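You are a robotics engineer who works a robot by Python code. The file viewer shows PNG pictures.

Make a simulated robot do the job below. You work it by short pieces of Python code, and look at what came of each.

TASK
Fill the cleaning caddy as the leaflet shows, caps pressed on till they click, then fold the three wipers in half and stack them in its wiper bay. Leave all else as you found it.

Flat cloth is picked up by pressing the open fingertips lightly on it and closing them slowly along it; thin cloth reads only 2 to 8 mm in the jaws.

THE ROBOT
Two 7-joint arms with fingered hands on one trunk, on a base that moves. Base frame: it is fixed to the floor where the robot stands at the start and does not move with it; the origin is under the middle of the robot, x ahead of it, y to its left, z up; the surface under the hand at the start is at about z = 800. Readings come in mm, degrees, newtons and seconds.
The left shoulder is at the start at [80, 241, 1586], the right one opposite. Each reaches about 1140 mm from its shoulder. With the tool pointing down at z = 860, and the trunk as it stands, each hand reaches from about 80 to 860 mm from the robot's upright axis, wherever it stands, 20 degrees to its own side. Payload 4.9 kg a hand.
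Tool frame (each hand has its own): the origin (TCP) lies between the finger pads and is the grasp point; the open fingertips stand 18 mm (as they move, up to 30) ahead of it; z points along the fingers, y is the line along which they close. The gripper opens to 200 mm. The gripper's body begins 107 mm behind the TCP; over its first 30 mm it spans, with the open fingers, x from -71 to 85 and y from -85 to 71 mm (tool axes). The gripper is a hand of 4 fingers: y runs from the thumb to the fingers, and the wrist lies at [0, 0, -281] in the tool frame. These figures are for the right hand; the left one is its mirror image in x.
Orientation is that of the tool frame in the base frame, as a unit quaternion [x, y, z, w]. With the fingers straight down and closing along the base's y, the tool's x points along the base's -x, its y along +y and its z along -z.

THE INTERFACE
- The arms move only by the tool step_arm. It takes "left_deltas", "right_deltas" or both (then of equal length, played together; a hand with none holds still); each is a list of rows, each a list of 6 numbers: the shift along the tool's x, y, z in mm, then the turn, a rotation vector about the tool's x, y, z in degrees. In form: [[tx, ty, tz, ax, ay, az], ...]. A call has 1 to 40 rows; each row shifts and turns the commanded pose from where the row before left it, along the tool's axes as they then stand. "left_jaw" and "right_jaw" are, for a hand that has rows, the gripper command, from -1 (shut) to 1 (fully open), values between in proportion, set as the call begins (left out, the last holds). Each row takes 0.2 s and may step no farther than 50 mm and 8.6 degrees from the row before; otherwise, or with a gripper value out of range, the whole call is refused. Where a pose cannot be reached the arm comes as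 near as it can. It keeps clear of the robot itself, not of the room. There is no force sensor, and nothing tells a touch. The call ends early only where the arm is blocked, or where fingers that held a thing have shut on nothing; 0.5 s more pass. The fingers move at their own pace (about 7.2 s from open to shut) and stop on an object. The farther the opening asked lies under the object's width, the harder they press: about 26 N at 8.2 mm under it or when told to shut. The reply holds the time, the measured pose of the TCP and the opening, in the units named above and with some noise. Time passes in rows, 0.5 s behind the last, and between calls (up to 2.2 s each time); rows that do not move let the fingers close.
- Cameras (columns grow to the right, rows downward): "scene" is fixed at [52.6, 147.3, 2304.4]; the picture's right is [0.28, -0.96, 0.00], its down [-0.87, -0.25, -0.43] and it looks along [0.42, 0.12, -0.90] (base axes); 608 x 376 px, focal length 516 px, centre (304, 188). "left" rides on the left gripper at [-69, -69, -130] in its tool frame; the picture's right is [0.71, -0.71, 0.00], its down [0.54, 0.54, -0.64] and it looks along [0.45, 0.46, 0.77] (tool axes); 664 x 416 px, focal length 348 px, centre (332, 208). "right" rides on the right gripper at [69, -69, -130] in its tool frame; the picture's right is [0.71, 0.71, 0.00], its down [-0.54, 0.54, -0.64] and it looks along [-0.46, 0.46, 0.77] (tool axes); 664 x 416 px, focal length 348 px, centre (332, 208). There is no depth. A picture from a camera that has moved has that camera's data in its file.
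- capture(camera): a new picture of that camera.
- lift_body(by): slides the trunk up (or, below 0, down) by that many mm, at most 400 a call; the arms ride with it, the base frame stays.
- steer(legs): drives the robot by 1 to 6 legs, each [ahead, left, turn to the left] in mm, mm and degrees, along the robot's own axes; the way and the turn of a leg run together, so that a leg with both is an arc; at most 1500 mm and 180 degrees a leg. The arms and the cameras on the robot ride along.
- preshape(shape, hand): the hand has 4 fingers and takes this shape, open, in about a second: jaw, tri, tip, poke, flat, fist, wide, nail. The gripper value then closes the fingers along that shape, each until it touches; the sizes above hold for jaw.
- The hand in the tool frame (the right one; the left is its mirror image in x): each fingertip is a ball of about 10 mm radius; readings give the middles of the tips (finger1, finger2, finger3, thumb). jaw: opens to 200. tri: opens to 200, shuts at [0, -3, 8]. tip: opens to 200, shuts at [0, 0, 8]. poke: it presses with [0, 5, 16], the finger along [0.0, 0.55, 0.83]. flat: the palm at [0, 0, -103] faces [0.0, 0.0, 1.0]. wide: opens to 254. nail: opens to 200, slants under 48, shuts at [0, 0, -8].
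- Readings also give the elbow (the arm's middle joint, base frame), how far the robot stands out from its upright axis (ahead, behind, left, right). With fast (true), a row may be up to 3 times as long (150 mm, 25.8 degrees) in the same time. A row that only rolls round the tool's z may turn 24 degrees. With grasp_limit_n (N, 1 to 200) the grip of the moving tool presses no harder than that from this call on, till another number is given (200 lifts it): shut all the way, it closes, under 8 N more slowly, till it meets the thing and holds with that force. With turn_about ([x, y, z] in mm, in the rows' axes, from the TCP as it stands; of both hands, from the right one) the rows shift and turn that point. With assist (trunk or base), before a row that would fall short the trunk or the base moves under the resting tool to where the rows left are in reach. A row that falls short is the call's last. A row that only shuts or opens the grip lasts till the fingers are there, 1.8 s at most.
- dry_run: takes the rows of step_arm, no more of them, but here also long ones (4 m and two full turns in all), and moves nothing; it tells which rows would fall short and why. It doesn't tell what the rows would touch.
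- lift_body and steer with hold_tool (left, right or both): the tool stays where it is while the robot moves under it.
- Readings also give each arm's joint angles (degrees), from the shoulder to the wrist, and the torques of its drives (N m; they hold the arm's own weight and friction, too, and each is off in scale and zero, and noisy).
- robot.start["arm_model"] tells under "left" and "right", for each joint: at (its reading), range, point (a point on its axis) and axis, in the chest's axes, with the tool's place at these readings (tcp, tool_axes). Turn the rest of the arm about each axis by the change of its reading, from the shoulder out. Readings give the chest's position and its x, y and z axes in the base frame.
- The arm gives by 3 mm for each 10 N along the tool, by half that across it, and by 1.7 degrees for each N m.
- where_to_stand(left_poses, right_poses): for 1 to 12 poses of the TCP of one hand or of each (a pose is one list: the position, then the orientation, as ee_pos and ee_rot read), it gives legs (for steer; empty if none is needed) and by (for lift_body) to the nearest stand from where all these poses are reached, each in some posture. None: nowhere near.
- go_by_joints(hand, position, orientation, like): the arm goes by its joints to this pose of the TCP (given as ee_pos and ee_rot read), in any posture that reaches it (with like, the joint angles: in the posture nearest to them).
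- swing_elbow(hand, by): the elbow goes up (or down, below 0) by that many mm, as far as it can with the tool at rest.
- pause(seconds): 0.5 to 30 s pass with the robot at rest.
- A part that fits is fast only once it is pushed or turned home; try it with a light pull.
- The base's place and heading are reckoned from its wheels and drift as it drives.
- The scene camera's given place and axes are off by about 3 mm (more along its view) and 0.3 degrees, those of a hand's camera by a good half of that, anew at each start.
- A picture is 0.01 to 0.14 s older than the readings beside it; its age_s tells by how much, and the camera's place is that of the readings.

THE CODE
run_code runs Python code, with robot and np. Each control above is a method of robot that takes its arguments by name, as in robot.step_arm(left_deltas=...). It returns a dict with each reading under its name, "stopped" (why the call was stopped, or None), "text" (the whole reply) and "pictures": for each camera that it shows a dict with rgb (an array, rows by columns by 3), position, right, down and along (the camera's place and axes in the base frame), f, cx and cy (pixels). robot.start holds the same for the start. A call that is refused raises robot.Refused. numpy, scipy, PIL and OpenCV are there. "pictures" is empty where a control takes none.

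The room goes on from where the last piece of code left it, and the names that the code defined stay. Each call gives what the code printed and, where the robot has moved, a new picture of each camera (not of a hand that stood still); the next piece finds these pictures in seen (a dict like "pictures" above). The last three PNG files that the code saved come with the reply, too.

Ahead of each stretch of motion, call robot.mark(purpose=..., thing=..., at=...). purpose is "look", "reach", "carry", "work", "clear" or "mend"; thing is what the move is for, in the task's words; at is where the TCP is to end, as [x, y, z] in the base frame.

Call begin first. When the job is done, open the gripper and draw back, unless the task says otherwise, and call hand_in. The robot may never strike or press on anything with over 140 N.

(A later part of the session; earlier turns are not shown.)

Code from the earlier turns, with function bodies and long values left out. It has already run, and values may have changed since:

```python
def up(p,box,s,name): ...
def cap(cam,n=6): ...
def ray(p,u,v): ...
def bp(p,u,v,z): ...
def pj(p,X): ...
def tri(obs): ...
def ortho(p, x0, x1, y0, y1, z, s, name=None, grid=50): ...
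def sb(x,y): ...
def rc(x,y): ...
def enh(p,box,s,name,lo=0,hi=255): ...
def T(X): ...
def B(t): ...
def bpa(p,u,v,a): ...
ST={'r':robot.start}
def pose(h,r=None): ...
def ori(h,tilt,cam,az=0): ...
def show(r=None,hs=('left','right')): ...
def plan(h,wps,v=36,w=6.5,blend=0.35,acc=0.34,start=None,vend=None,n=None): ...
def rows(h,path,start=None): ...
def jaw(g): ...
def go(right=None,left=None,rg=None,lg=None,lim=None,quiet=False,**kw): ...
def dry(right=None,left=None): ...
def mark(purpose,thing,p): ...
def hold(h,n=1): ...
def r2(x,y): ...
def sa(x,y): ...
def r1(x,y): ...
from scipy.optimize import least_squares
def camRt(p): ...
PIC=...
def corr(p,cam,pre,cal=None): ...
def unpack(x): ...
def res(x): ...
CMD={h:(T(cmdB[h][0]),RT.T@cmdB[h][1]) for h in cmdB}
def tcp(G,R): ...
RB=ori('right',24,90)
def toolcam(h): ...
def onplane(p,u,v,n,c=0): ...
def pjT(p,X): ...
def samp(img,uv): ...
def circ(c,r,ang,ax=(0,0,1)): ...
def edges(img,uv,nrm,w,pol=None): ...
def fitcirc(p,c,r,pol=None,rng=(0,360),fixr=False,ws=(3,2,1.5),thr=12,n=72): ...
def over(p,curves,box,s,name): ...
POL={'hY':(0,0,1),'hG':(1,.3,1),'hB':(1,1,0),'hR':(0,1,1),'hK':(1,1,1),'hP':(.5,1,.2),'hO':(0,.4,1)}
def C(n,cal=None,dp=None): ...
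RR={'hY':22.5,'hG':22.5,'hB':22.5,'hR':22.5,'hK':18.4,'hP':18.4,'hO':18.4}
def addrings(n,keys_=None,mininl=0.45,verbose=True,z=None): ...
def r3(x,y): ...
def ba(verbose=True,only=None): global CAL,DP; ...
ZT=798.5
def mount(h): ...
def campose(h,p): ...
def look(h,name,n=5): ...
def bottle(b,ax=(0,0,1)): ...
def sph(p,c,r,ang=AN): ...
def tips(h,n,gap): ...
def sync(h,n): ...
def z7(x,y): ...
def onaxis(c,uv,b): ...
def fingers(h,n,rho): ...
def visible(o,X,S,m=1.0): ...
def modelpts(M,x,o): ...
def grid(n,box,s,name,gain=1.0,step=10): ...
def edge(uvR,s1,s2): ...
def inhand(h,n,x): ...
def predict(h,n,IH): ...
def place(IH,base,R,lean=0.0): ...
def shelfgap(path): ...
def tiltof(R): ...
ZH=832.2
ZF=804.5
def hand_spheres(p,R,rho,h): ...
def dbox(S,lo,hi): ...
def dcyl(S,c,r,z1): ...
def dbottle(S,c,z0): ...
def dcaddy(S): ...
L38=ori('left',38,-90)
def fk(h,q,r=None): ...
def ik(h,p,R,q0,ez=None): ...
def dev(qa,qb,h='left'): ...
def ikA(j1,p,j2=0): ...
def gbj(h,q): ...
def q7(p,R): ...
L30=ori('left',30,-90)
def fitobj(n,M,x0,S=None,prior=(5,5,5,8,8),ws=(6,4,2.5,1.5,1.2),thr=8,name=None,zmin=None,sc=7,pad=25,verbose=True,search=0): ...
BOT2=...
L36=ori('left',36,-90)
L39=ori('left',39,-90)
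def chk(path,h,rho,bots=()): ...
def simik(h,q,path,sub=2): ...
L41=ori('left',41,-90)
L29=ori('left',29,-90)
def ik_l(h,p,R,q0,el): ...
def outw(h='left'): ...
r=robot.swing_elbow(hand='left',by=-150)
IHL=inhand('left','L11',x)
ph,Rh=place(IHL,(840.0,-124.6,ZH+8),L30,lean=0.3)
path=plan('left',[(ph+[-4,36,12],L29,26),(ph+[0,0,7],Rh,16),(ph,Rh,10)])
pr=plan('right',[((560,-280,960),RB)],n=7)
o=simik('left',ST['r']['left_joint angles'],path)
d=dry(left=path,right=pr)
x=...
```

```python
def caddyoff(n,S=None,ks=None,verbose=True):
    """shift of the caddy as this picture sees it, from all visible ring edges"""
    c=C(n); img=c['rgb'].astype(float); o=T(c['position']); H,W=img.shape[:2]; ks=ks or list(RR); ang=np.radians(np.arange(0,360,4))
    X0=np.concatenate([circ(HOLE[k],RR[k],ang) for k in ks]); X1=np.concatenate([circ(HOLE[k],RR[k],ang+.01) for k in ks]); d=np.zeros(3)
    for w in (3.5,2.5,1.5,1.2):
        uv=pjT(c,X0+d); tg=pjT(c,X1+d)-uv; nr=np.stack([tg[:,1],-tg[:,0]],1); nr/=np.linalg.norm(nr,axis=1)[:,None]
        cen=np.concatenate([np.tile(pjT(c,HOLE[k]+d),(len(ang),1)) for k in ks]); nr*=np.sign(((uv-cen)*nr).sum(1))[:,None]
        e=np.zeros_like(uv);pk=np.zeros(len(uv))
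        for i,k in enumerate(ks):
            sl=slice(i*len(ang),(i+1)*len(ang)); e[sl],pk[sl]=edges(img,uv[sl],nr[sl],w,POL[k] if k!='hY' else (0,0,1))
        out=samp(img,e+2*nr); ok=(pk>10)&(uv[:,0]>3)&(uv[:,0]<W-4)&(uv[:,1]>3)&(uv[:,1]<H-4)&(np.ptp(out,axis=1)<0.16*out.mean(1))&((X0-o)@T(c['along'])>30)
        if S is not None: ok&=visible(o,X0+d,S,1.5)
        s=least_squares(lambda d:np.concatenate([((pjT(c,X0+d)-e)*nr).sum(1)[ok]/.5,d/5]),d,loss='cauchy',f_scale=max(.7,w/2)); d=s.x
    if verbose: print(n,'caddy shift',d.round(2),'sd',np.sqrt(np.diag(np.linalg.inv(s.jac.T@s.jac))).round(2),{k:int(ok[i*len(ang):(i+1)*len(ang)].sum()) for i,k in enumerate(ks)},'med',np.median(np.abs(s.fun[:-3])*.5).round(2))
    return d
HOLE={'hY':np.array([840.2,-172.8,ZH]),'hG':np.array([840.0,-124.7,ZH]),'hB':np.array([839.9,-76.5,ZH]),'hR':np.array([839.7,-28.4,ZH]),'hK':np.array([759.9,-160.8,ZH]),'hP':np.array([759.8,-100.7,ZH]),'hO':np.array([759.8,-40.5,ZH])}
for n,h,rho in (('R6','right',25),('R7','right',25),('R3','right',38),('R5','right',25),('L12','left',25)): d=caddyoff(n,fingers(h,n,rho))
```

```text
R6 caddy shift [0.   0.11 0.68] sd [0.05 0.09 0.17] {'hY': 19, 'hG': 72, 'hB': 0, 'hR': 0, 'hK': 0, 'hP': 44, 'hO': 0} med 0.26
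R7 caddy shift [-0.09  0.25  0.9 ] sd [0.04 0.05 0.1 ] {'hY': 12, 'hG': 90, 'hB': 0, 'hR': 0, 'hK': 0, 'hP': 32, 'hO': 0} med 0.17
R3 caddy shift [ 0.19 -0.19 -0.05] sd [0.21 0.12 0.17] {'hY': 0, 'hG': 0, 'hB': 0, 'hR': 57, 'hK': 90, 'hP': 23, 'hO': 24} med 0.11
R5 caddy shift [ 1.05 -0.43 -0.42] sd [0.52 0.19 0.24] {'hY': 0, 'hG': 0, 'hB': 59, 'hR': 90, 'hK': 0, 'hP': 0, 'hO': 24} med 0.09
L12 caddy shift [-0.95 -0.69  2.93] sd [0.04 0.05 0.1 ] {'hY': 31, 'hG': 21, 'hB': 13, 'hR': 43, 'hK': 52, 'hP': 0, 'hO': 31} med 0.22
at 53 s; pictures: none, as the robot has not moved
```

```python
def insert(h,n,x,H,ztop,zfloor,leans=(0,0,0),v=7):
    sync(h,n); I=inhand(h,n,x); R_=CMD[h][1]
    w1=place(I,(*H,ztop+3),R_,leans[0]); w2=place(I,(*H,ztop-5),R_,leans[1]); w3=place(I,(*H,zfloor),R_,leans[2])
    return plan(h,[(*w1,3),(*w2,4),(*w3,v)]),I
path,IHL=insert('left','L12',x,(839.3,-125.0),834.4,806.7,(0.3,0.3,0.2))
chk(path,'left',25,[((840.2,-172.7),ZF)])
mark('carry','green bottle',path[-1][0]); go(left=path)
c=look('left','L13')
x=fitobj('L13',BOT2,predict('left','L13',IHL),fingers('left','L13',25),zmin=ZH+3,name='a.png',pad=60,sc=5); print('pred',predict('left','L13',IHL).round(2))
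d=caddyoff('L13',fingers('left','L13',25))
```

```text
shelf [28.0, 28.0, 29.0, 31.0, 33.0, 35.0, 37.0, 39.0, 40.0]
caddy [40, 38, 35, 31, 26, 19, 13, 9, 7]
bottle (840.2, -172.7) [14, 13, 11, 9, 7, 6, 6, 4, 3]
clock 55.0 stopped None chest z 1306.3
left: p [ 834.6 -128.3  863.6] zax [ 0.43  -0.011 -0.903] gap 28.9 wrist [ 714. -125. 1117.] elbow [ 343.   34. 1005.] q [-40.2, 42.8, 18.4, 70.9, -21.9, -87.4, 65.7] | err [ 0.6 -0.8 -1.1] rot [ 0.1  0.  -0. ]
L13 cam-derived err [-0.5 -0.   0. ] [ 0.2  -0.05  0.02]
L13 pose [ 838.45 -125.7   806.91    0.29    0.32] sd [0.64 0.84 0.68 0.71 1.  ] pts 96 / 206 inl 75 med 0.18
pred [ 838.81 -124.81  806.73   -0.25   -0.2 ]
L13 caddy shift [-1.18 -0.68  3.11] sd [0.06 0.05 0.07] {'hY': 45, 'hG': 7, 'hB': 29, 'hR': 90, 'hK': 35, 'hP': 11, 'hO': 6} med 0.17
at 55 s; pictures: scene, left, a.png
```

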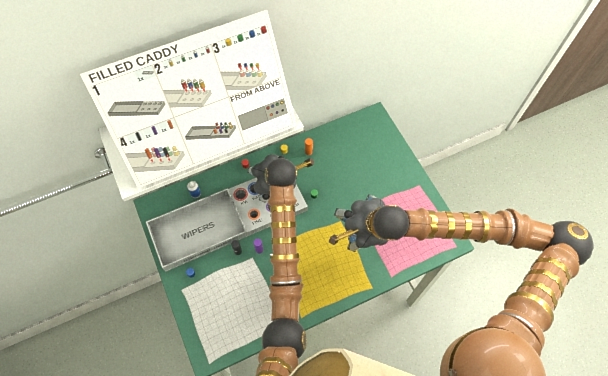

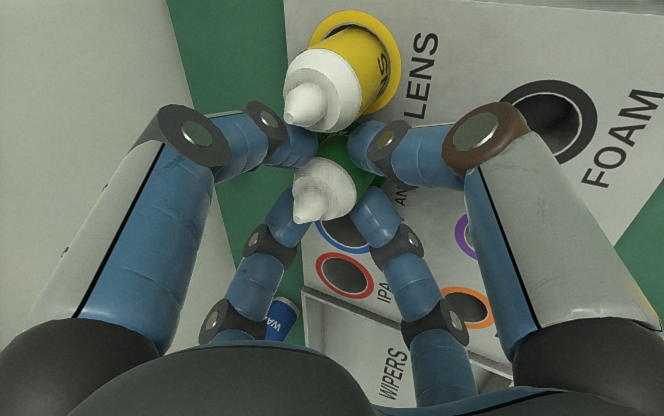

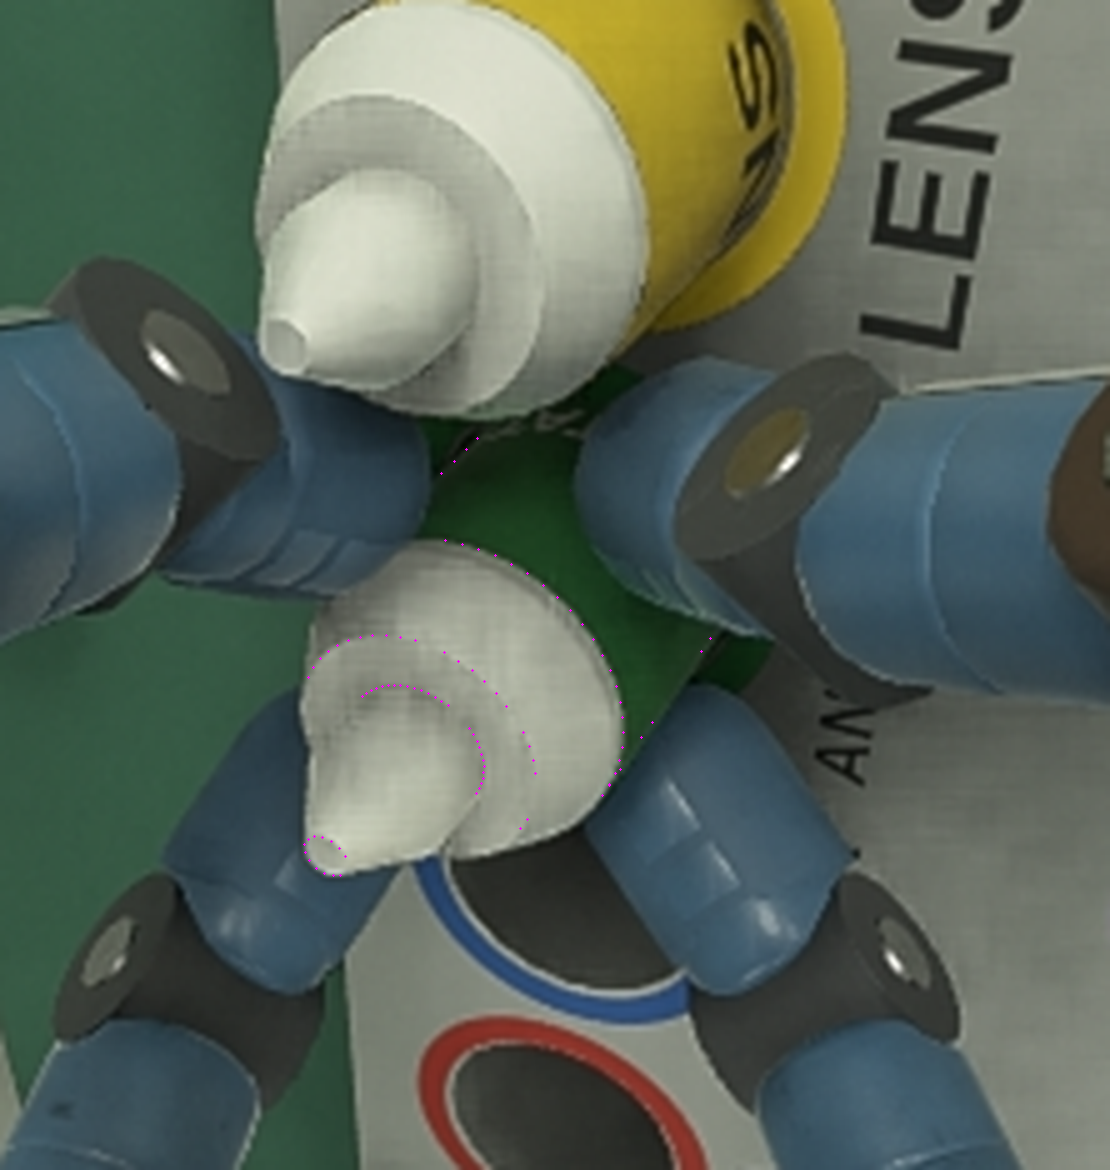

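```python
xb=fitobj('L11',BOT2,(917,98.5,800.3,0,0),fingers('left','L11',25),prior=(5,5,0,0,0),search=4)
xb=fitobj('L12',BOT2,(917,98.5,800.3,0,0),fingers('left','L12',25),prior=(5,5,0,0,0),search=4)
ZTL=800.4
sync('left','L13'); p0,Q0=CMD['left']
print('open clear',[round(dbottle(hand_spheres(p0,Q0,r_,'left'),(839.3,-172),806.5),1) for r_ in (25,28,31,32)],dcaddy(hand_spheres(p0,Q0,31,'left'))-2.2)
bB=np.array([917.3,98.5])
path=plan('left',[(p0+[0,0,22],Q0,12),(p0+[-6,6,50],L30,20),(tcp((852,70,905),L38),L38),(tcp((bB[0]-8,bB[1],886),L39),L39,20)])
g=chk(path,'left',31,[((839.3,-172),806.5),((839.3,-125),806.5),(bB,ZTL)]); d=dry(left=path)
if 'every row' in d['text'] and g>12:
    mark('clear','green bottle',p0+[-6,6,50]); go(left=hold('left',2),lg=42,quiet=True)
    mark('reach','blue bottle',path[-1][0]); go(left=path); print(outw())
    c=look('left','L14')
    xb=fitobj('L14',BOT2,(*bB,ZTL,0,0),fingers('left','L14',31),prior=(8,8,2,0,0),name='a.png',pad=50,sc=5,search=3)
```

```text
L11 pose [919.01 100.02 800.3    0.     0.  ] sd [0.15 0.14] pts 68 / 206 inl 56 med 0.27
L12 pose [918.21 103.33 800.3    0.     0.  ] sd [0.12 0.21] pts 138 / 206 inl 106 med 0.22
open clear [np.float64(2.2), np.float64(2.1), np.float64(2.0), np.float64(2.1)] 3.397126407313112
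shelf [39.0, 36.0, 35.0, 39.0, 44.0, 47.0, 51.0, 54.0, 57.0, 56.0, 48.0, 41.0, 35.0, 33.0]
caddy [8, 16, 29, 46, 53, 52, 46, 46, 47, 47, 36, 30, 27, 26]
bottle (839.3, -172) [3, 5, 7, 20, 40, 65, 93, 126, 158, 177, 178, 177, 177, 178]
bottle (839.3, -125) [0, 2, 5, 14, 12, 30, 55, 82, 114, 134, 137, 141, 141, 141]
bottle [917.3  98.5] [168, 171, 175, 178, 163, 132, 103, 77, 54, 39, 24, 14, 13, 10]
every row is in reach
left fingertips at the last pose, as now bent (base frame): [[658.0, 654.0, 894.0], [636.0, 681.0, 894.0], [616.0, 663.0, 873.0], [637.0, 638.0, 873.0]]
clock 59.6 stopped None chest z 1306.3
left: p [906.3  98.  890.2] zax [ 0.62  -0.006 -0.784] gap 41.9 wrist [ 732.  100. 1111.] elbow [344. 127. 960.] q [-26.2, 34.5, 21.3, 85.4, -14.4, -78.8, 46.9] | err [ 2.1 -0.5 -2. ] rot [-0.1  0.7 -0.4]
(-54, array([344., 127., 960.]))
L14 cam-derived err [ 0.9  0.3 -0.9] [-0.15  0.65 -0.3 ]
L14 pose [918.11  99.64 800.13   0.     0.  ] sd [0.28 0.25 0.38] pts 111 / 206 inl 78 med 0.31
at 60 s; pictures: scene, left, a.png
```

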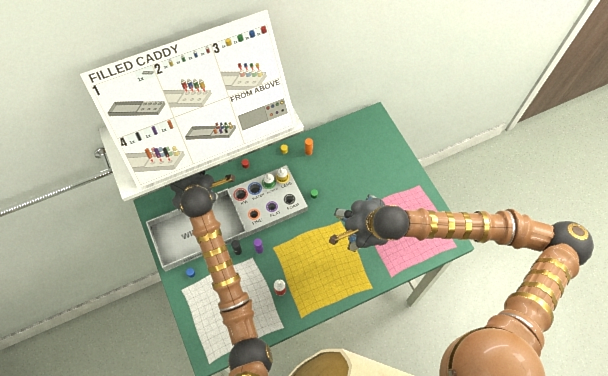

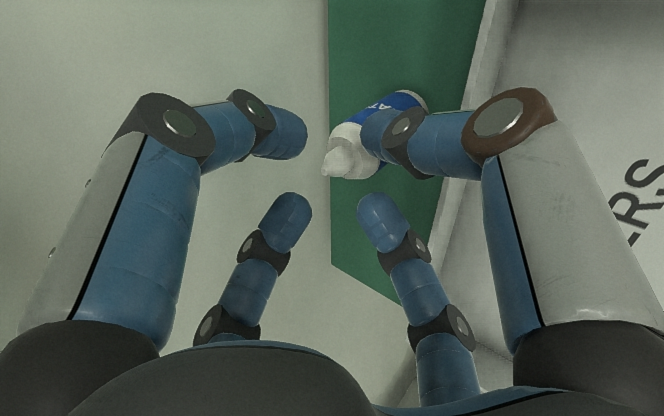

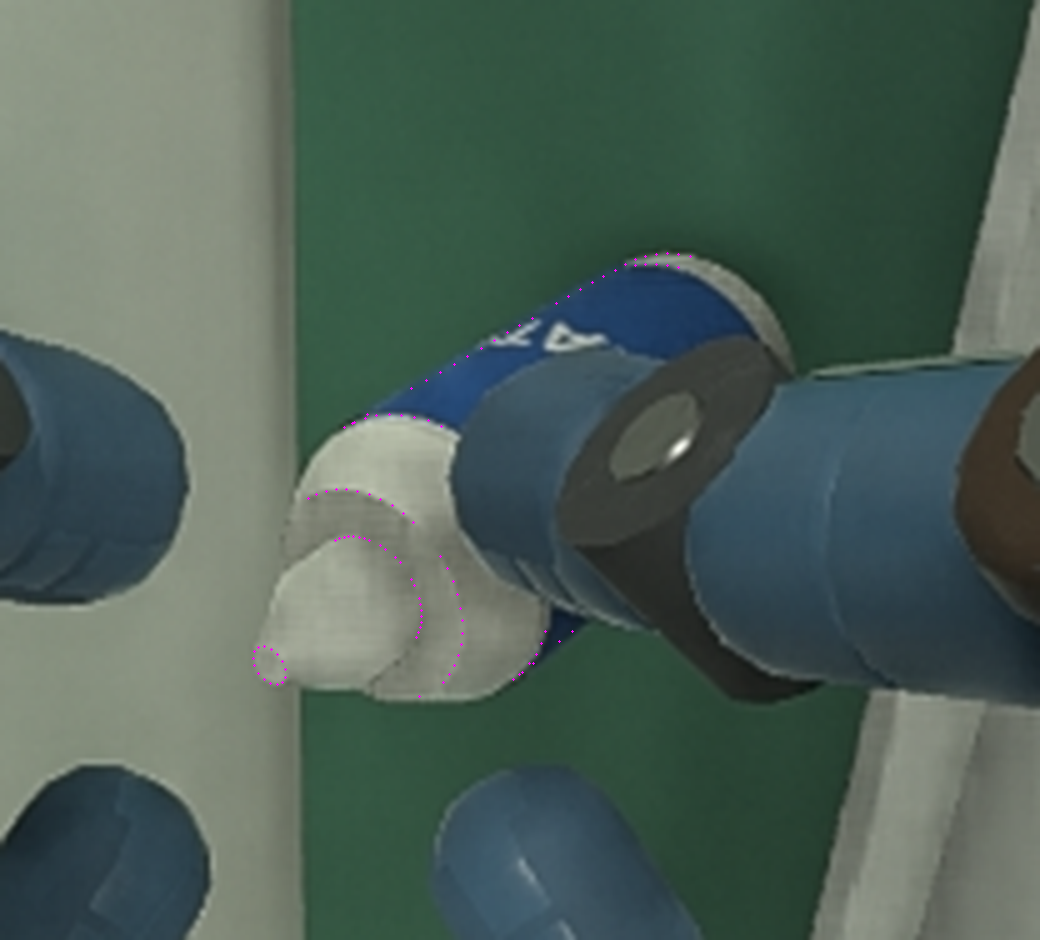

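```python
sync('left','L14'); bB=xb[:2].copy(); Lb=ori('left',29.5,-90); Gb=np.array([bB[0]-2.0,bB[1]-0.8,857.0])
path=plan('left',[(tcp((bB[0]-3,Gb[1],874),L36),L36,9),(tcp(Gb,Lb),Lb,7)])
g=chk(path,'left',31,[(bB,ZTL)])
mark('reach','blue bottle',path[-1][0]); go(left=path)
c=look('left','L15'); xb=fitobj('L15',BOT2,(*bB,ZTL,0,0),fingers('left','L15',31),prior=(8,8,2,0,0),search=3)
q,Q=campose('left',PIC['L15'][0]); G=q+8*Q[:,2]; print('G',G,'rel',G-xb[:3])
dl=np.array([xb[0]-1.8-G[0],xb[1]-0.8-G[1],0]); print(dl)
if np.abs(dl).max()<3:
    p,R_=CMD['left']; go(left=[(p+dl,R_)]*4,lg=0,lim=10)
    c=look('left','L16'); x=fitobj('L16',BOT2,xb+[3,1,0.5,-3,0],fingers('left','L16',24),name='a.png',pad=50,sc=5); IHL=inhand('left','L16',x)
```

```text
shelf [28.0, 24.0, 19.0, 13.0, 11.0, 10.0]
caddy [24, 20, 14, 9, 6, 4]
bottle [918.10601855  99.64414569] [8, 5, 3, 3, 3, 3]
clock 61.1 stopped None chest z 1306.3
left: p [913.4  97.3 862.8] zax [ 0.497  0.002 -0.868] gap 41.9 wrist [ 774.   97. 1107.] elbow [374. 123. 987.] q [-24.4, 39.6, 21.5, 75.9, -15.7, -82.8, 46.9] | err [ 1.3 -1.6 -1.2] rot [ 0.1 -0.3  0.1]
L15 cam-derived err [ 0.3 -0.9 -0. ] [ 0.14 -0.3   0.16]
L15 pose [917.29  99.38 800.69   0.     0.  ] sd [0.16 0.21 0.27] pts 140 / 206 inl 105 med 0.24
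G [916.43269168  97.96424081 856.99134693] rel [-0.86099771 -1.4172885  56.30308658]
[-0.93900229  0.6172885   0.        ]
clock 62.2 stopped None chest z 1306.3
left: p [912.2  98.  862.5] zax [ 0.497  0.002 -0.868] gap 29.8 wrist [ 773.   98. 1106.] elbow [373. 124. 985.] q [-24.4, 39.4, 21.5, 76.2, -15.7, -82.9, 46.9] | err [ 1.  -1.4 -1.5] rot [ 0.1 -0.3  0.1]
L16 cam-derived err [ 0.  -0.7 -0.5] [ 0.14 -0.31  0.15]
L16 pose [918.44 100.8  801.18  -0.97  -0.4 ] sd [0.25 0.22 0.47 0.2  0.19] pts 128 / 206 inl 105 med 0.19
at 62 s; pictures: scene, left, a.png
```

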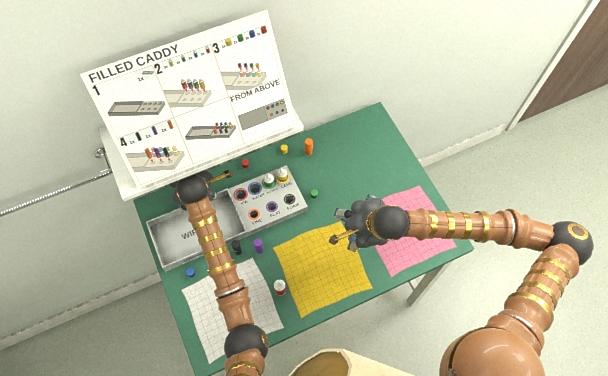

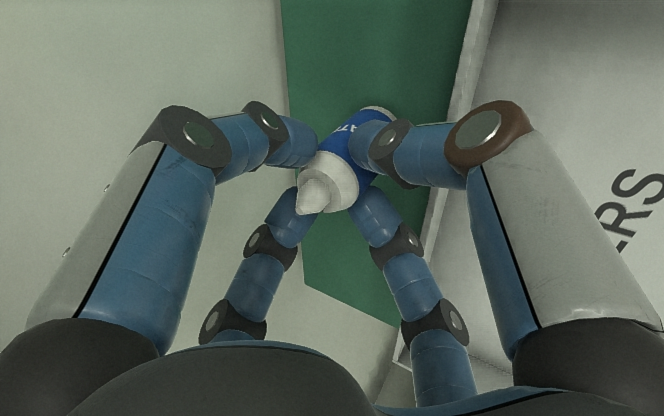

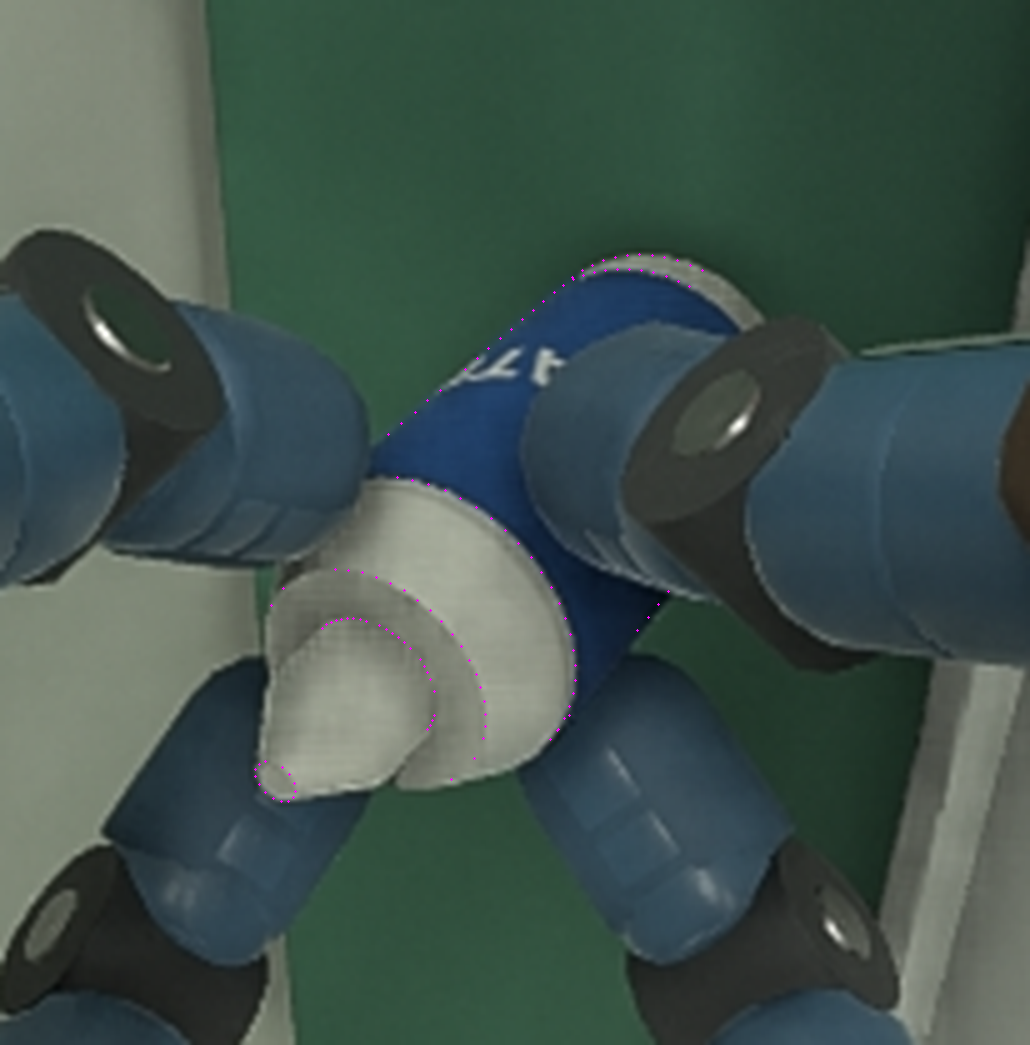

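```python
sync('left','L16')
ph,Rh=place(IHL,(839.0,-77.0,834.4+7),Lb,lean=0); print(tiltof(Rh))
path=plan('left',[(tcp((908,98,874),L36),L36,12),(tcp((903,94,906),L41),L41,16),(tcp((845,30,910),L36),L36,28),(ph+[-3,25,12],L30,28),(ph+[0,0,6],Rh,16),(ph,Rh,10)])
g=chk(path,'left',25,[((839.3,-125),806.5)]); print('base',[(p+R@IHL[0]).round(0).tolist() for p,R in path]); d=dry(left=path)
if 'every row' in d['text'] and g>9:
    mark('carry','blue bottle',ph); go(left=path)
    c=look('left','L17')
    x=fitobj('L17',BOT2,predict('left','L17',IHL),fingers('left','L17',25),name='a.png',pad=70,sc=4); print('pred',predict('left','L17',IHL).round(2))
    d=caddyoff('L17',fingers('left','L17',25)); print(HOLE['hB']+d)
```

```text
28.8
shelf [13.0, 19.0, 27.0, 32.0, 37.0, 42.0, 49.0, 51.0, 47.0, 42.0, 39.0, 36.0, 36.0, 37.0]
caddy [8, 13, 23, 37, 46, 49, 53, 52, 52, 54, 56, 52, 48, 45]
bottle (839.3, -125) [130, 132, 138, 146, 142, 128, 114, 96, 74, 54, 37, 24, 18, 16]
base [[918.0, 101.0, 804.0], [918.0, 100.0, 812.0], [917.0, 99.0, 825.0], [917.0, 97.0, 841.0], [909.0, 88.0, 852.0], [890.0, 68.0, 854.0], [869.0, 47.0, 855.0], [854.0, 23.0, 855.0], [847.0, -5.0, 854.0], [841.0, -33.0, 854.0], [838.0, -56.0, 852.0], [839.0, -71.0, 848.0], [839.0, -77.0, 844.0], [839.0, -77.0, 841.0]]
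every row is in reach
left fingertips at the last pose, as now bent (base frame): [[716.0, 473.0, 904.0], [694.0, 500.0, 904.0], [671.0, 480.0, 888.0], [693.0, 455.0, 888.0]]
clock 65.3 stopped None chest z 1306.8
left: p [834.  -79.  903.5] zax [ 0.484 -0.008 -0.875] gap 29.6 wrist [ 698.  -77. 1149.] elbow [335.  53. 987.] q [-38.6, 39.5, 18.3, 81.6, -21.4, -90.9, 60.8] | err [ 1.2 -0.5 -0.3] rot [-0.1 -0.1 -0.3]
L17 cam-derived err [0.1 0.2 0.8] [-0.06 -0.13 -0.18]
L17 pose [840.24 -76.76 842.29  -1.55  -0.23] sd [0.24 0.19 0.4  0.22 0.18] pts 129 / 206 inl 101 med 0.2
pred [839.29 -76.84 842.25  -0.13   0.06]
L17 caddy shift [-1.05 -0.67  2.85] sd [0.05 0.07 0.21] {'hY': 0, 'hG': 44, 'hB': 25, 'hR': 12, 'hK': 25, 'hP': 36, 'hO': 0} med 0.3
[838.85176845 -77.17403885 835.05245484]
at 65 s; pictures: scene, left, a.png
```

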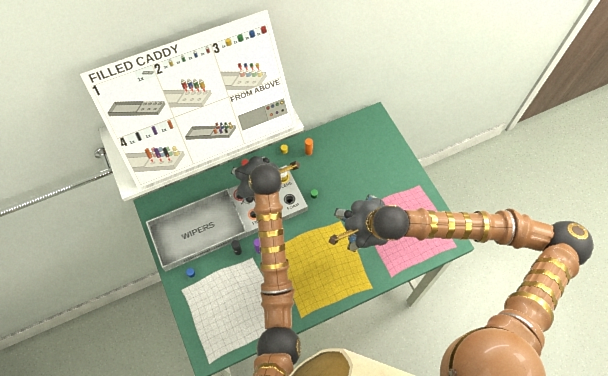

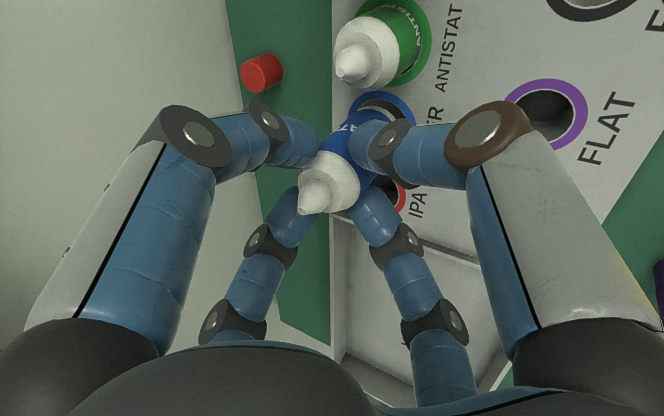

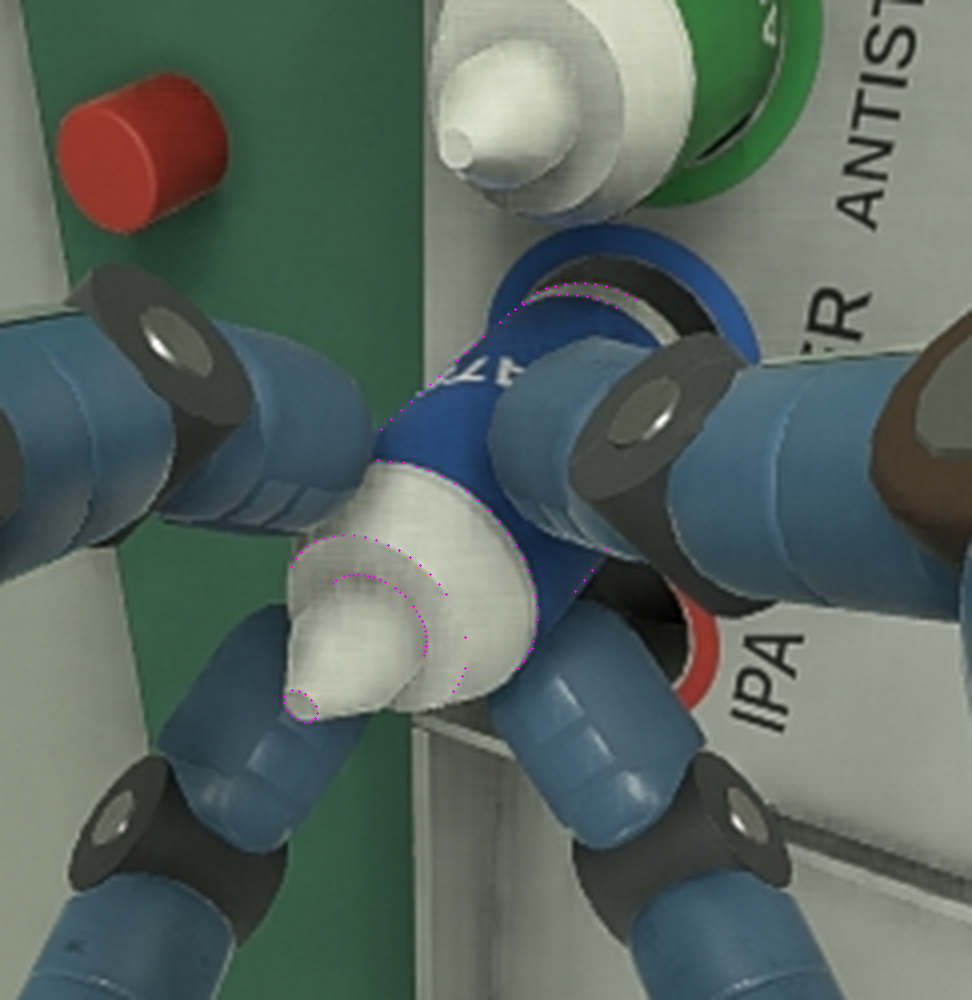

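```python
path,IHL=insert('left','L17',x,(839.2,-76.9),834.4,806.7,(0.3,0.3,0.2))
chk(path,'left',25,[((839.3,-125),806.5)])
mark('carry','blue bottle',path[-1][0]); go(left=path)
c=look('left','L18')
x=fitobj('L18',BOT2,predict('left','L18',IHL),fingers('left','L18',25),zmin=ZH+3); print('pred',predict('left','L18',IHL).round(2))
d=caddyoff('L18',fingers('left','L18',25))
# the cap's size, from the red cap
c=C('L17')
f=fitcirc(c,T(bp(c,254.5,75.5,822)),11.5,None,ws=(3,2,1.2),thr=8); print(f)
grid('L17',(230,40,300,110),14,'a.png',1.2)
```

```text
shelf [37.0, 36.0, 35.0, 37.0, 41.0, 44.0, 46.0, 48.0, 49.0]
caddy [45, 44, 40, 36, 31, 24, 17, 13, 11]
bottle (839.3, -125) [16, 15, 14, 12, 9, 7, 7, 6, 6]
clock 67.3 stopped None chest z 1306.8
left: p [834.6 -78.6 868.6] zax [ 0.467 -0.012 -0.884] gap 29.6 wrist [ 703.  -75. 1117.] elbow [331.  59. 981.] q [-38.3, 38.4, 18.8, 78.8, -20.4, -88.1, 61.5] | err [ 1.2 -0.4 -0.6] rot [-0.1 -0.2 -0.1]
L18 cam-derived err [0.1 0.3 0.4] [-0.14 -0.21 -0.02]
L18 pose [838.17 -78.32 805.75   1.31   2.18] sd [0.74 0.93 0.63 0.81 1.06] pts 101 / 206 inl 80 med 0.19
pred [839.56 -76.74 807.1   -0.41   0.14]
L18 caddy shift [-1.14 -0.73  2.88] sd [0.05 0.05 0.11] {'hY': 0, 'hG': 60, 'hB': 21, 'hR': 28, 'hK': 30, 'hP': 15, 'hO': 17} med 0.22
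{'c': array([946.84056662, -85.24387263, 822.        ]), 'r': np.float64(11.53742389807375), 'uv': array([252.47955142,  77.48729824]), 'inl': 0.8888888888888888, 'rms': 0.1444783926171058}
at 67 s; pictures: scene, left, a.png
```

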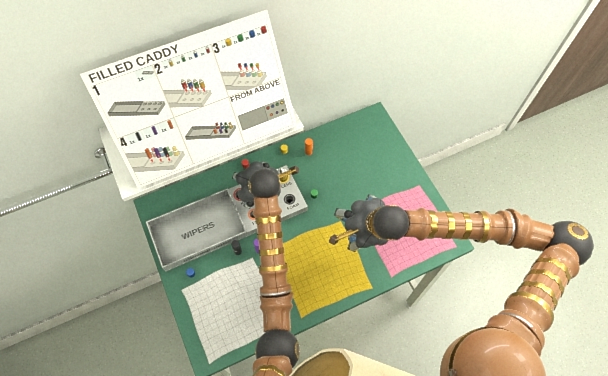

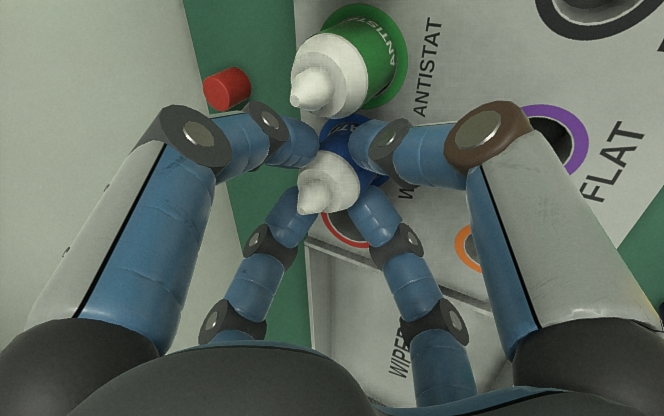

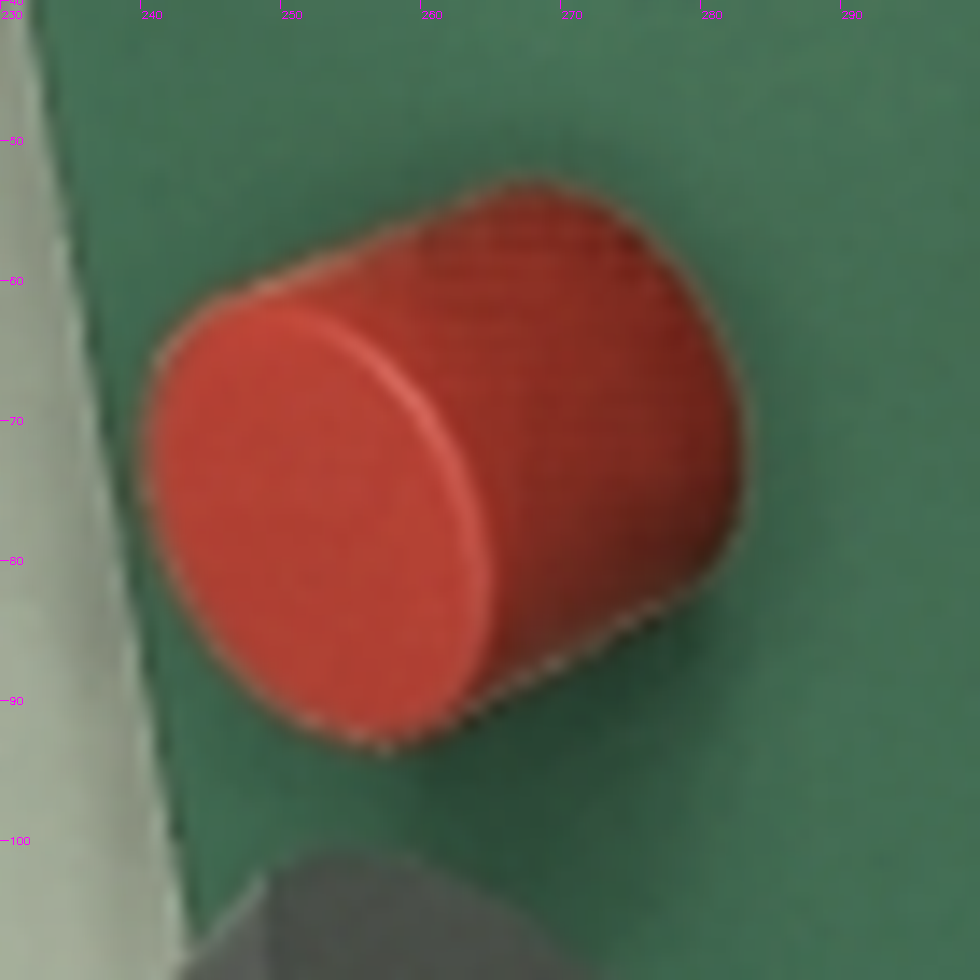

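```python
sync('left','L18'); p0,Q0=CMD['left']
def swv(h,q):
    a,A,P_=fk(h,q); sg=1 if h=='left' else -1; w=a-281*A[:,2]; s_=np.array([81,238*sg,1306.]); d=(w-s_)[:2]; d/=np.linalg.norm(d); v=(P_[3]-s_)[:2]; return round(float(sg*(d[0]*v[1]-d[1]*v[0])))
for cam_ in (-180,-135,-90,-45,0):
  for tl,az in ((20,0),(20,-60),(25,40)):
    Rp=ori('left',tl,cam_,az)
    path=plan('left',[(p0+[0,0,22],Q0,12),(p0+[-6,6,50],L30,20),((740,60,950),L30),((580,450,980),Rp)])
    o=simik('left',ST['r']['left_joint angles'],path); print(cam_,tl,az,o[-1][0].round(0),o[-1][1].round(0),swv('left',o[-1][0]))
```

```text
-180 20 0 [  12.   23.   19.  127.    4. -132.  -72.] [288. 293. 913.] -47
-180 20 -60 [  18.   31.   20.  114.   18. -144.  -66.] [328. 330. 944.] -59
-180 25 40 [   9.   19.   11.  131.  -14. -125.  -76.] [265. 273. 899.] -24
-135 20 0 [   5.   25.   27.  127.   -1. -132.  -32.] [299. 273. 916.] -70
-135 20 -60 [  12.   32.   28.  114.   10. -145.  -27.] [343. 308. 949.] -85
-135 25 40 [   1.   20.   20.  131.  -18. -125.  -35.] [272. 253. 901.] -46
-90 20 0 [  -2.   26.   36.  127.   -6. -132.    8.] [312. 251. 922.] -96
-90 20 -60 [   5.   35.   36.  114.    1. -145.   10.] [360. 284. 958.] -114
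-90 25 40 [  -7.   21.   30.  131.  -21. -123.    7.] [280. 232. 905.] -69
-45 20 0 [  -9.   29.   44.  127.  -12. -131.   47.] [327. 225. 931.] -126
-45 20 -60 [  -1.   38.   45.  114.  -10. -145.   46.] [380. 257. 972.] -148
-45 25 40 [ -14.   23.   38.  131.  -24. -122.   48.] [289. 208. 910.] -93
0 20 0 [ -16.   33.   53.  127.  -19. -130.   85.] [346. 194. 946.] -162
0 20 -60 [  -7.   42.   54.  114.  -22. -143.   80.] [403. 227. 993.] -186
0 25 40 [ -21.   26.   47.  131.  -28. -120.   88.] [299. 182. 918.] -121
at 67 s; pictures: none, as the robot has not moved
```

```python
path=plan('left',[(p0+[0,0,22],Q0,12),(p0+[-6,6,50],L30,20),((740,60,945),L36),((680,260,965),L38)])
chk(path,'left',31,[((839.3,-125),806.5),((839.2,-77),806.5)]); d=dry(left=path)
o=simik('left',ST['r']['left_joint angles'],path); q1=o[-1][0]; print(q1.round(0),o[-1][1].round(0))
Rp=ori('left',20,-90); pw=np.array([590,450,985.])
for ez in (1050,1120):
    q2,e=ik('left',pw,Rp,np.array([80,60,-90,130,40,-90,70.]),ez); print(q2.round(0),e,dev(q1,q2),[fk('left',q1+(q2-q1)*t)[0].round(0).tolist() for t in (.25,.5,.75)])
if 'every row' in d['text']:
    mark('clear','blue bottle',path[-1][0]); go(left=hold('left',2),lg=42,quiet=True); go(left=path); print(outw())
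```

```text
shelf [48.0, 45.0, 41.0, 40.0, 47.0, 65.0, 85.0, 106.0, 126.0, 138.0, 149.0, 159.0, 170.0, 180.0, 187.0, 190.0]
caddy [13, 20, 32, 49, 61, 62, 70, 73, 78, 81, 85, 89, 95, 101, 105, 107]
bottle (839.3, -125) [6, 6, 10, 23, 46, 76, 106, 139, 172, 205, 237, 271, 305, 337, 358, 368]
bottle (839.2, -77) [3, 3, 7, 16, 26, 43, 72, 104, 137, 168, 200, 232, 265, 297, 317, 326]
every row is in reach
left fingertips at the last pose, as now bent (base frame): [[381.0, 633.0, 968.0], [359.0, 659.0, 969.0], [339.0, 642.0, 947.0], [361.0, 617.0, 948.0]]
[ -24.   15.   31.  130.   -3. -105.   35.] [228. 192. 885.]
[  84.   53.  -75.  125.   55. -103.   70.] 0.0002176429913724806 (np.float64(200.0), np.float64(967.0), np.float64(505.0)) [[736.0, 249.0, 1088.0], [746.0, 277.0, 1154.0], [709.0, 343.0, 1112.0]]
[ 87.  64. -83. 125.  61. -93.  77.] 0.00014614961181192785 (np.float64(265.0), np.float64(967.0), np.float64(634.0)) [[752.0, 231.0, 1130.0], [764.0, 244.0, 1217.0], [729.0, 311.0, 1153.0]]
clock 72.5 stopped None chest z 1305.7
left: p [680.6 258.5 964.2] zax [ 0.609  0.001 -0.793] gap 43.0 wrist [ 510.  258. 1187.] elbow [231. 194. 885.] q [-24.8, 15.7, 30.9, 129.8, -3.4, -105.7, 35.5] | err [ 0.6 -1.5 -0.8] rot [0.  0.5 0.1]
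(-51, array([231., 194., 885.]))
at 73 s; pictures: scene, left
```

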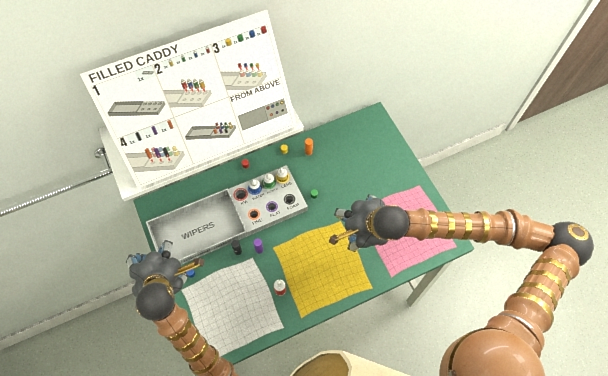

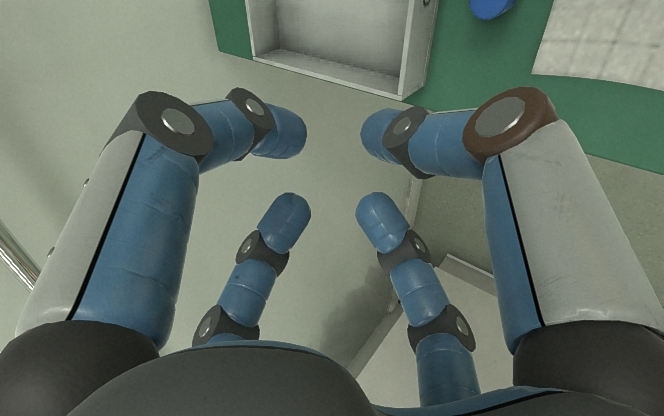

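```python
look('left','L19')
qn=ST['r']['left_joint angles']
for P_ in ((600,430,980),(680,480,960),(520,420,1000)):
 for cam_ in (-240,-180,-135):
  for tl,az in ((45,0),(45,45),(45,80)):
    Rp=ori('left',tl,cam_,az)
    path=plan('left',[(P_,Rp)],w=8)
    o=simik('left',qn,path); print(P_,cam_,tl,az,o[-1][0].round(0),o[-1][1].round(0),swv('left',o[-1][0]))
```

```text
L19 cam-derived err [-0.4 -0.7  0.3] [-0.02  0.47  0.11]
(600, 430, 980) -240 45 0 [   5.    8.   28.  137.   20. -104. -126.] [179. 265. 869.] -27
(600, 430, 980) -240 45 45 [   9.    8.   -1.  136.  -26. -104. -128.] [185. 252. 870.] 0
(600, 430, 980) -240 45 80 [  29.   21.  -34.  121.  -42. -125. -130.] [264. 309. 903.] 74
(600, 430, 980) -180 45 0 [  -0.    9.   34.  137.   20. -105.  -67.] [182. 259. 870.] -34
(600, 430, 980) -180 45 45 [  -4.    8.   13.  136.  -27. -104.  -70.] [187. 238. 870.] -14
(600, 430, 980) -180 45 80 [   5.   19.   -6.  121.  -50. -119.  -77.] [262. 248. 895.] 13
(600, 430, 980) -135 45 0 [  -5.    9.   39.  137.   19. -105.  -23.] [186. 253. 870.] -41
(600, 430, 980) -135 45 45 [ -12.    9.   21.  136.  -28. -103.  -26.] [188. 230. 870.] -22
(600, 430, 980) -135 45 80 [  -6.   19.    7.  121.  -53. -116.  -35.] [262. 222. 895.] -14
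(680, 480, 960) -240 45 0 [  12.   16.   23.  123.   18.  -98. -131.] [234. 284. 887.] -40
(680, 480, 960) -240 45 45 [  14.   15.   -2.  122.  -22.  -97. -128.] [233. 274. 885.] 3
(680, 480, 960) -240 45 80 [  28.   28.  -30.  107.  -35. -117. -125.] [303. 331. 928.] 76
(680, 480, 960) -180 45 0 [  5.  17.  30. 123.  17. -99. -73.] [242. 272. 889.] -54
(680, 480, 960) -180 45 45 [  2.  15.  12. 122. -24. -96. -71.] [238. 250. 886.] -22
(680, 480, 960) -180 45 80 [   9.   25.   -5.  107.  -45. -111.  -73.] [306. 268. 919.] 12
(680, 480, 960) -135 45 0 [   0.   18.   36.  123.   16. -100.  -30.] [250. 261. 891.] -68
(680, 480, 960) -135 45 45 [ -6.  16.  21. 122. -25. -95. -28.] [242. 235. 887.] -37
(680, 480, 960) -135 45 80 [  -1.   25.    8.  107.  -49. -108.  -32.] [308. 236. 919.] -19
(520, 420, 1000) -240 45 0 [   3.    3.   35.  148.   26. -111. -125.] [136. 264. 862.] -13
(520, 420, 1000) -240 45 45 [   6.    2.    2.  148.  -27. -110. -132.] [140. 245. 861.] -1
(520, 420, 1000) -240 45 80 [  32.   16.  -37.  134.  -49. -130. -138.] [224. 296. 885.] 63
(520, 420, 1000) -180 45 0 [  -1.    3.   40.  148.   26. -111.  -65.] [137. 262. 862.] -15
(520, 420, 1000) -180 45 45 [  -7.    2.   15.  148.  -27. -110.  -72.] [141. 241. 861.] -5
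(520, 420, 1000) -180 45 80 [   4.   13.   -7.  134.  -55. -124.  -84.] [221. 242. 880.] 10
(520, 420, 1000) -135 45 0 [  -5.    3.   43.  148.   26. -111.  -21.] [139. 261. 862.] -17
(520, 420, 1000) -135 45 45 [ -14.    3.   23.  148.  -27. -110.  -28.] [141. 238. 861.] -8
(520, 420, 1000) -135 45 80 [  -8.   13.    7.  134.  -57. -121.  -41.] [220. 222. 880.] -10
at 73 s; pictures: none, as the robot has not moved
```

```python
r=robot.swing_elbow(hand='left',by=-30); ST['r']=r; print(outw(),r['clock'])
qn=ST['r']['left_joint angles']
for P_ in ((640,440,970),(700,440,960),(760,440,960)):
 for cam_ in (-200,-180):
  for tl,az in ((38,0),(38,25),(38,50)):
    Rp=ori('left',tl,cam_,az)
    path=plan('left',[(P_,Rp)],w=8)
    o=simik('left',qn,path); print(P_,cam_,tl,az,o[-1][0].round(0),o[-1][1].round(0),swv('left',o[-1][0]))
```

```text
(-51, array([231., 194., 885.])) 73.0
(640, 440, 970) -200 38 0 [   6.   16.   25.  129.   13. -110.  -88.] [240. 270. 888.] -45
(640, 440, 970) -200 38 25 [   4.   14.   16.  131.   -7. -106.  -89.] [228. 257. 882.] -26
(640, 440, 970) -200 38 50 [   6.   17.    4.  126.  -26. -110.  -91.] [248. 256. 890.] -8
(640, 440, 970) -180 38 0 [   3.   17.   28.  129.   12. -110.  -69.] [242. 265. 888.] -50
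(640, 440, 970) -180 38 25 [   1.   14.   19.  131.   -7. -106.  -70.] [230. 252. 883.] -32
(640, 440, 970) -180 38 50 [   2.   17.    9.  126.  -27. -109.  -72.] [249. 247. 890.] -16
(700, 440, 960) -200 38 0 [   7.   20.   21.  120.   10. -105.  -88.] [270. 273. 900.] -46
(700, 440, 960) -200 38 25 [   5.   19.   13.  122.   -8. -102.  -88.] [261. 260. 895.] -26
(700, 440, 960) -200 38 50 [   6.   21.    2.  117.  -26. -106.  -88.] [282. 260. 905.] -4
(700, 440, 960) -180 38 0 [   4.   21.   24.  120.   10. -105.  -69.] [273. 267. 901.] -53
(700, 440, 960) -180 38 25 [   2.   19.   17.  122.   -9. -102.  -69.] [263. 253. 896.] -34
(700, 440, 960) -180 38 50 [   2.   22.    7.  117.  -27. -105.  -69.] [283. 250. 905.] -15
(760, 440, 960) -200 38 0 [   8.   26.   18.  111.    8. -101.  -87.] [306. 279. 920.] -44
(760, 440, 960) -200 38 25 [  6.  24.  10. 112.  -9. -98. -86.] [300. 267. 915.] -24
(760, 440, 960) -200 38 50 [   8.   27.   -0.  106.  -25. -103.  -84.] [321. 268. 928.] 1
(760, 440, 960) -180 38 0 [   5.   26.   21.  111.    7. -101.  -68.] [309. 272. 921.] -53
(760, 440, 960) -180 38 25 [  3.  24.  14. 112. -10. -98. -67.] [302. 257. 916.] -34
(760, 440, 960) -180 38 50 [   4.   27.    4.  106.  -27. -102.  -66.] [323. 255. 928.] -12
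at 73 s; pictures: scene
```

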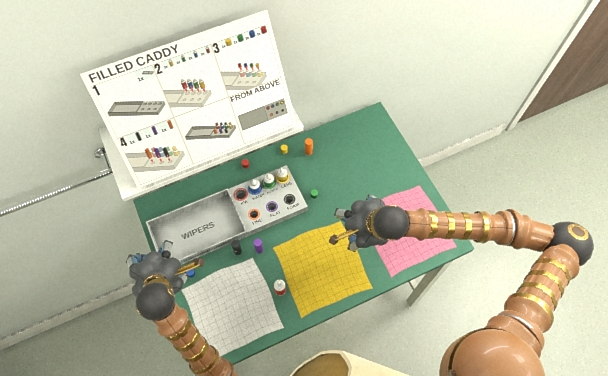

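```python
Rp=ori('left',38,-180,25)
pl=plan('left',[((640,470,975),Rp)],w=7.5)
bR=np.array([516.5,-22.0]); RB=ori('right',26,90)
pr=plan('right',[(tcp((bR[0],-60,930),RB),RB,30),(tcp((bR[0],bR[1],905),RB),RB,16)],n=len(pl))
d=dry(left=pl,right=pr)
if 'every row' in d['text']:
    mark('reach','red bottle',pr[-1][0]); go(left=pl,right=pr,rg=46); print(outw())
    c=look('right','R20')
    xr=fitobj('R20',BOT2,(*bR,ZT,0,0),fingers('right','R20',33),prior=(8,8,1,0,0),name='a.png',pad=50,sc=5,search=6)
```

```text
every row is in reach
left fingertips at the last pose, as now bent (base frame): [[193.0, 749.0, 950.0], [223.0, 769.0, 974.0], [193.0, 798.0, 985.0], [163.0, 779.0, 962.0]]
right fingertips at the last pose, as now bent (base frame): [[413.0, 342.0, 917.0], [442.0, 307.0, 917.0], [411.0, 281.0, 897.0], [381.0, 315.0, 897.0]]
clock 77.1 stopped None chest z 1306.3
right: p [512.2 -25.2 914.7] zax [ 0.437  0.007 -0.9  ] gap 45.5 wrist [ 389.  -27. 1167.] elbow [ 437. -436. 1117.] q [33.9, 66.1, -101.7, 136.3, 38.8, -103.7, 141.9] | err [-0.8 -3.2  2.5] rot [0.3 0.1 0.3]
left: p [639.6 468.3 973.9] zax [ 0.556  0.262 -0.789] gap 43.0 wrist [ 483.  395. 1196.] elbow [238. 263. 886.] q [3.5, 15.7, 20.0, 129.9, -6.0, -106.3, -73.0] | err [-0.4 -1.7 -1.1] rot [0.1 0.1 0. ]
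(-33, array([238., 263., 886.]))
R20 cam-derived err [-0.4 -1.9  1.6] [0.24 0.01 0.35]
R20 pose [517.35 -22.83 797.11   0.     0.  ] sd [0.2  0.21 0.47] pts 94 / 206 inl 81 med 0.18
at 77 s; pictures: scene, right, left, a.png
```

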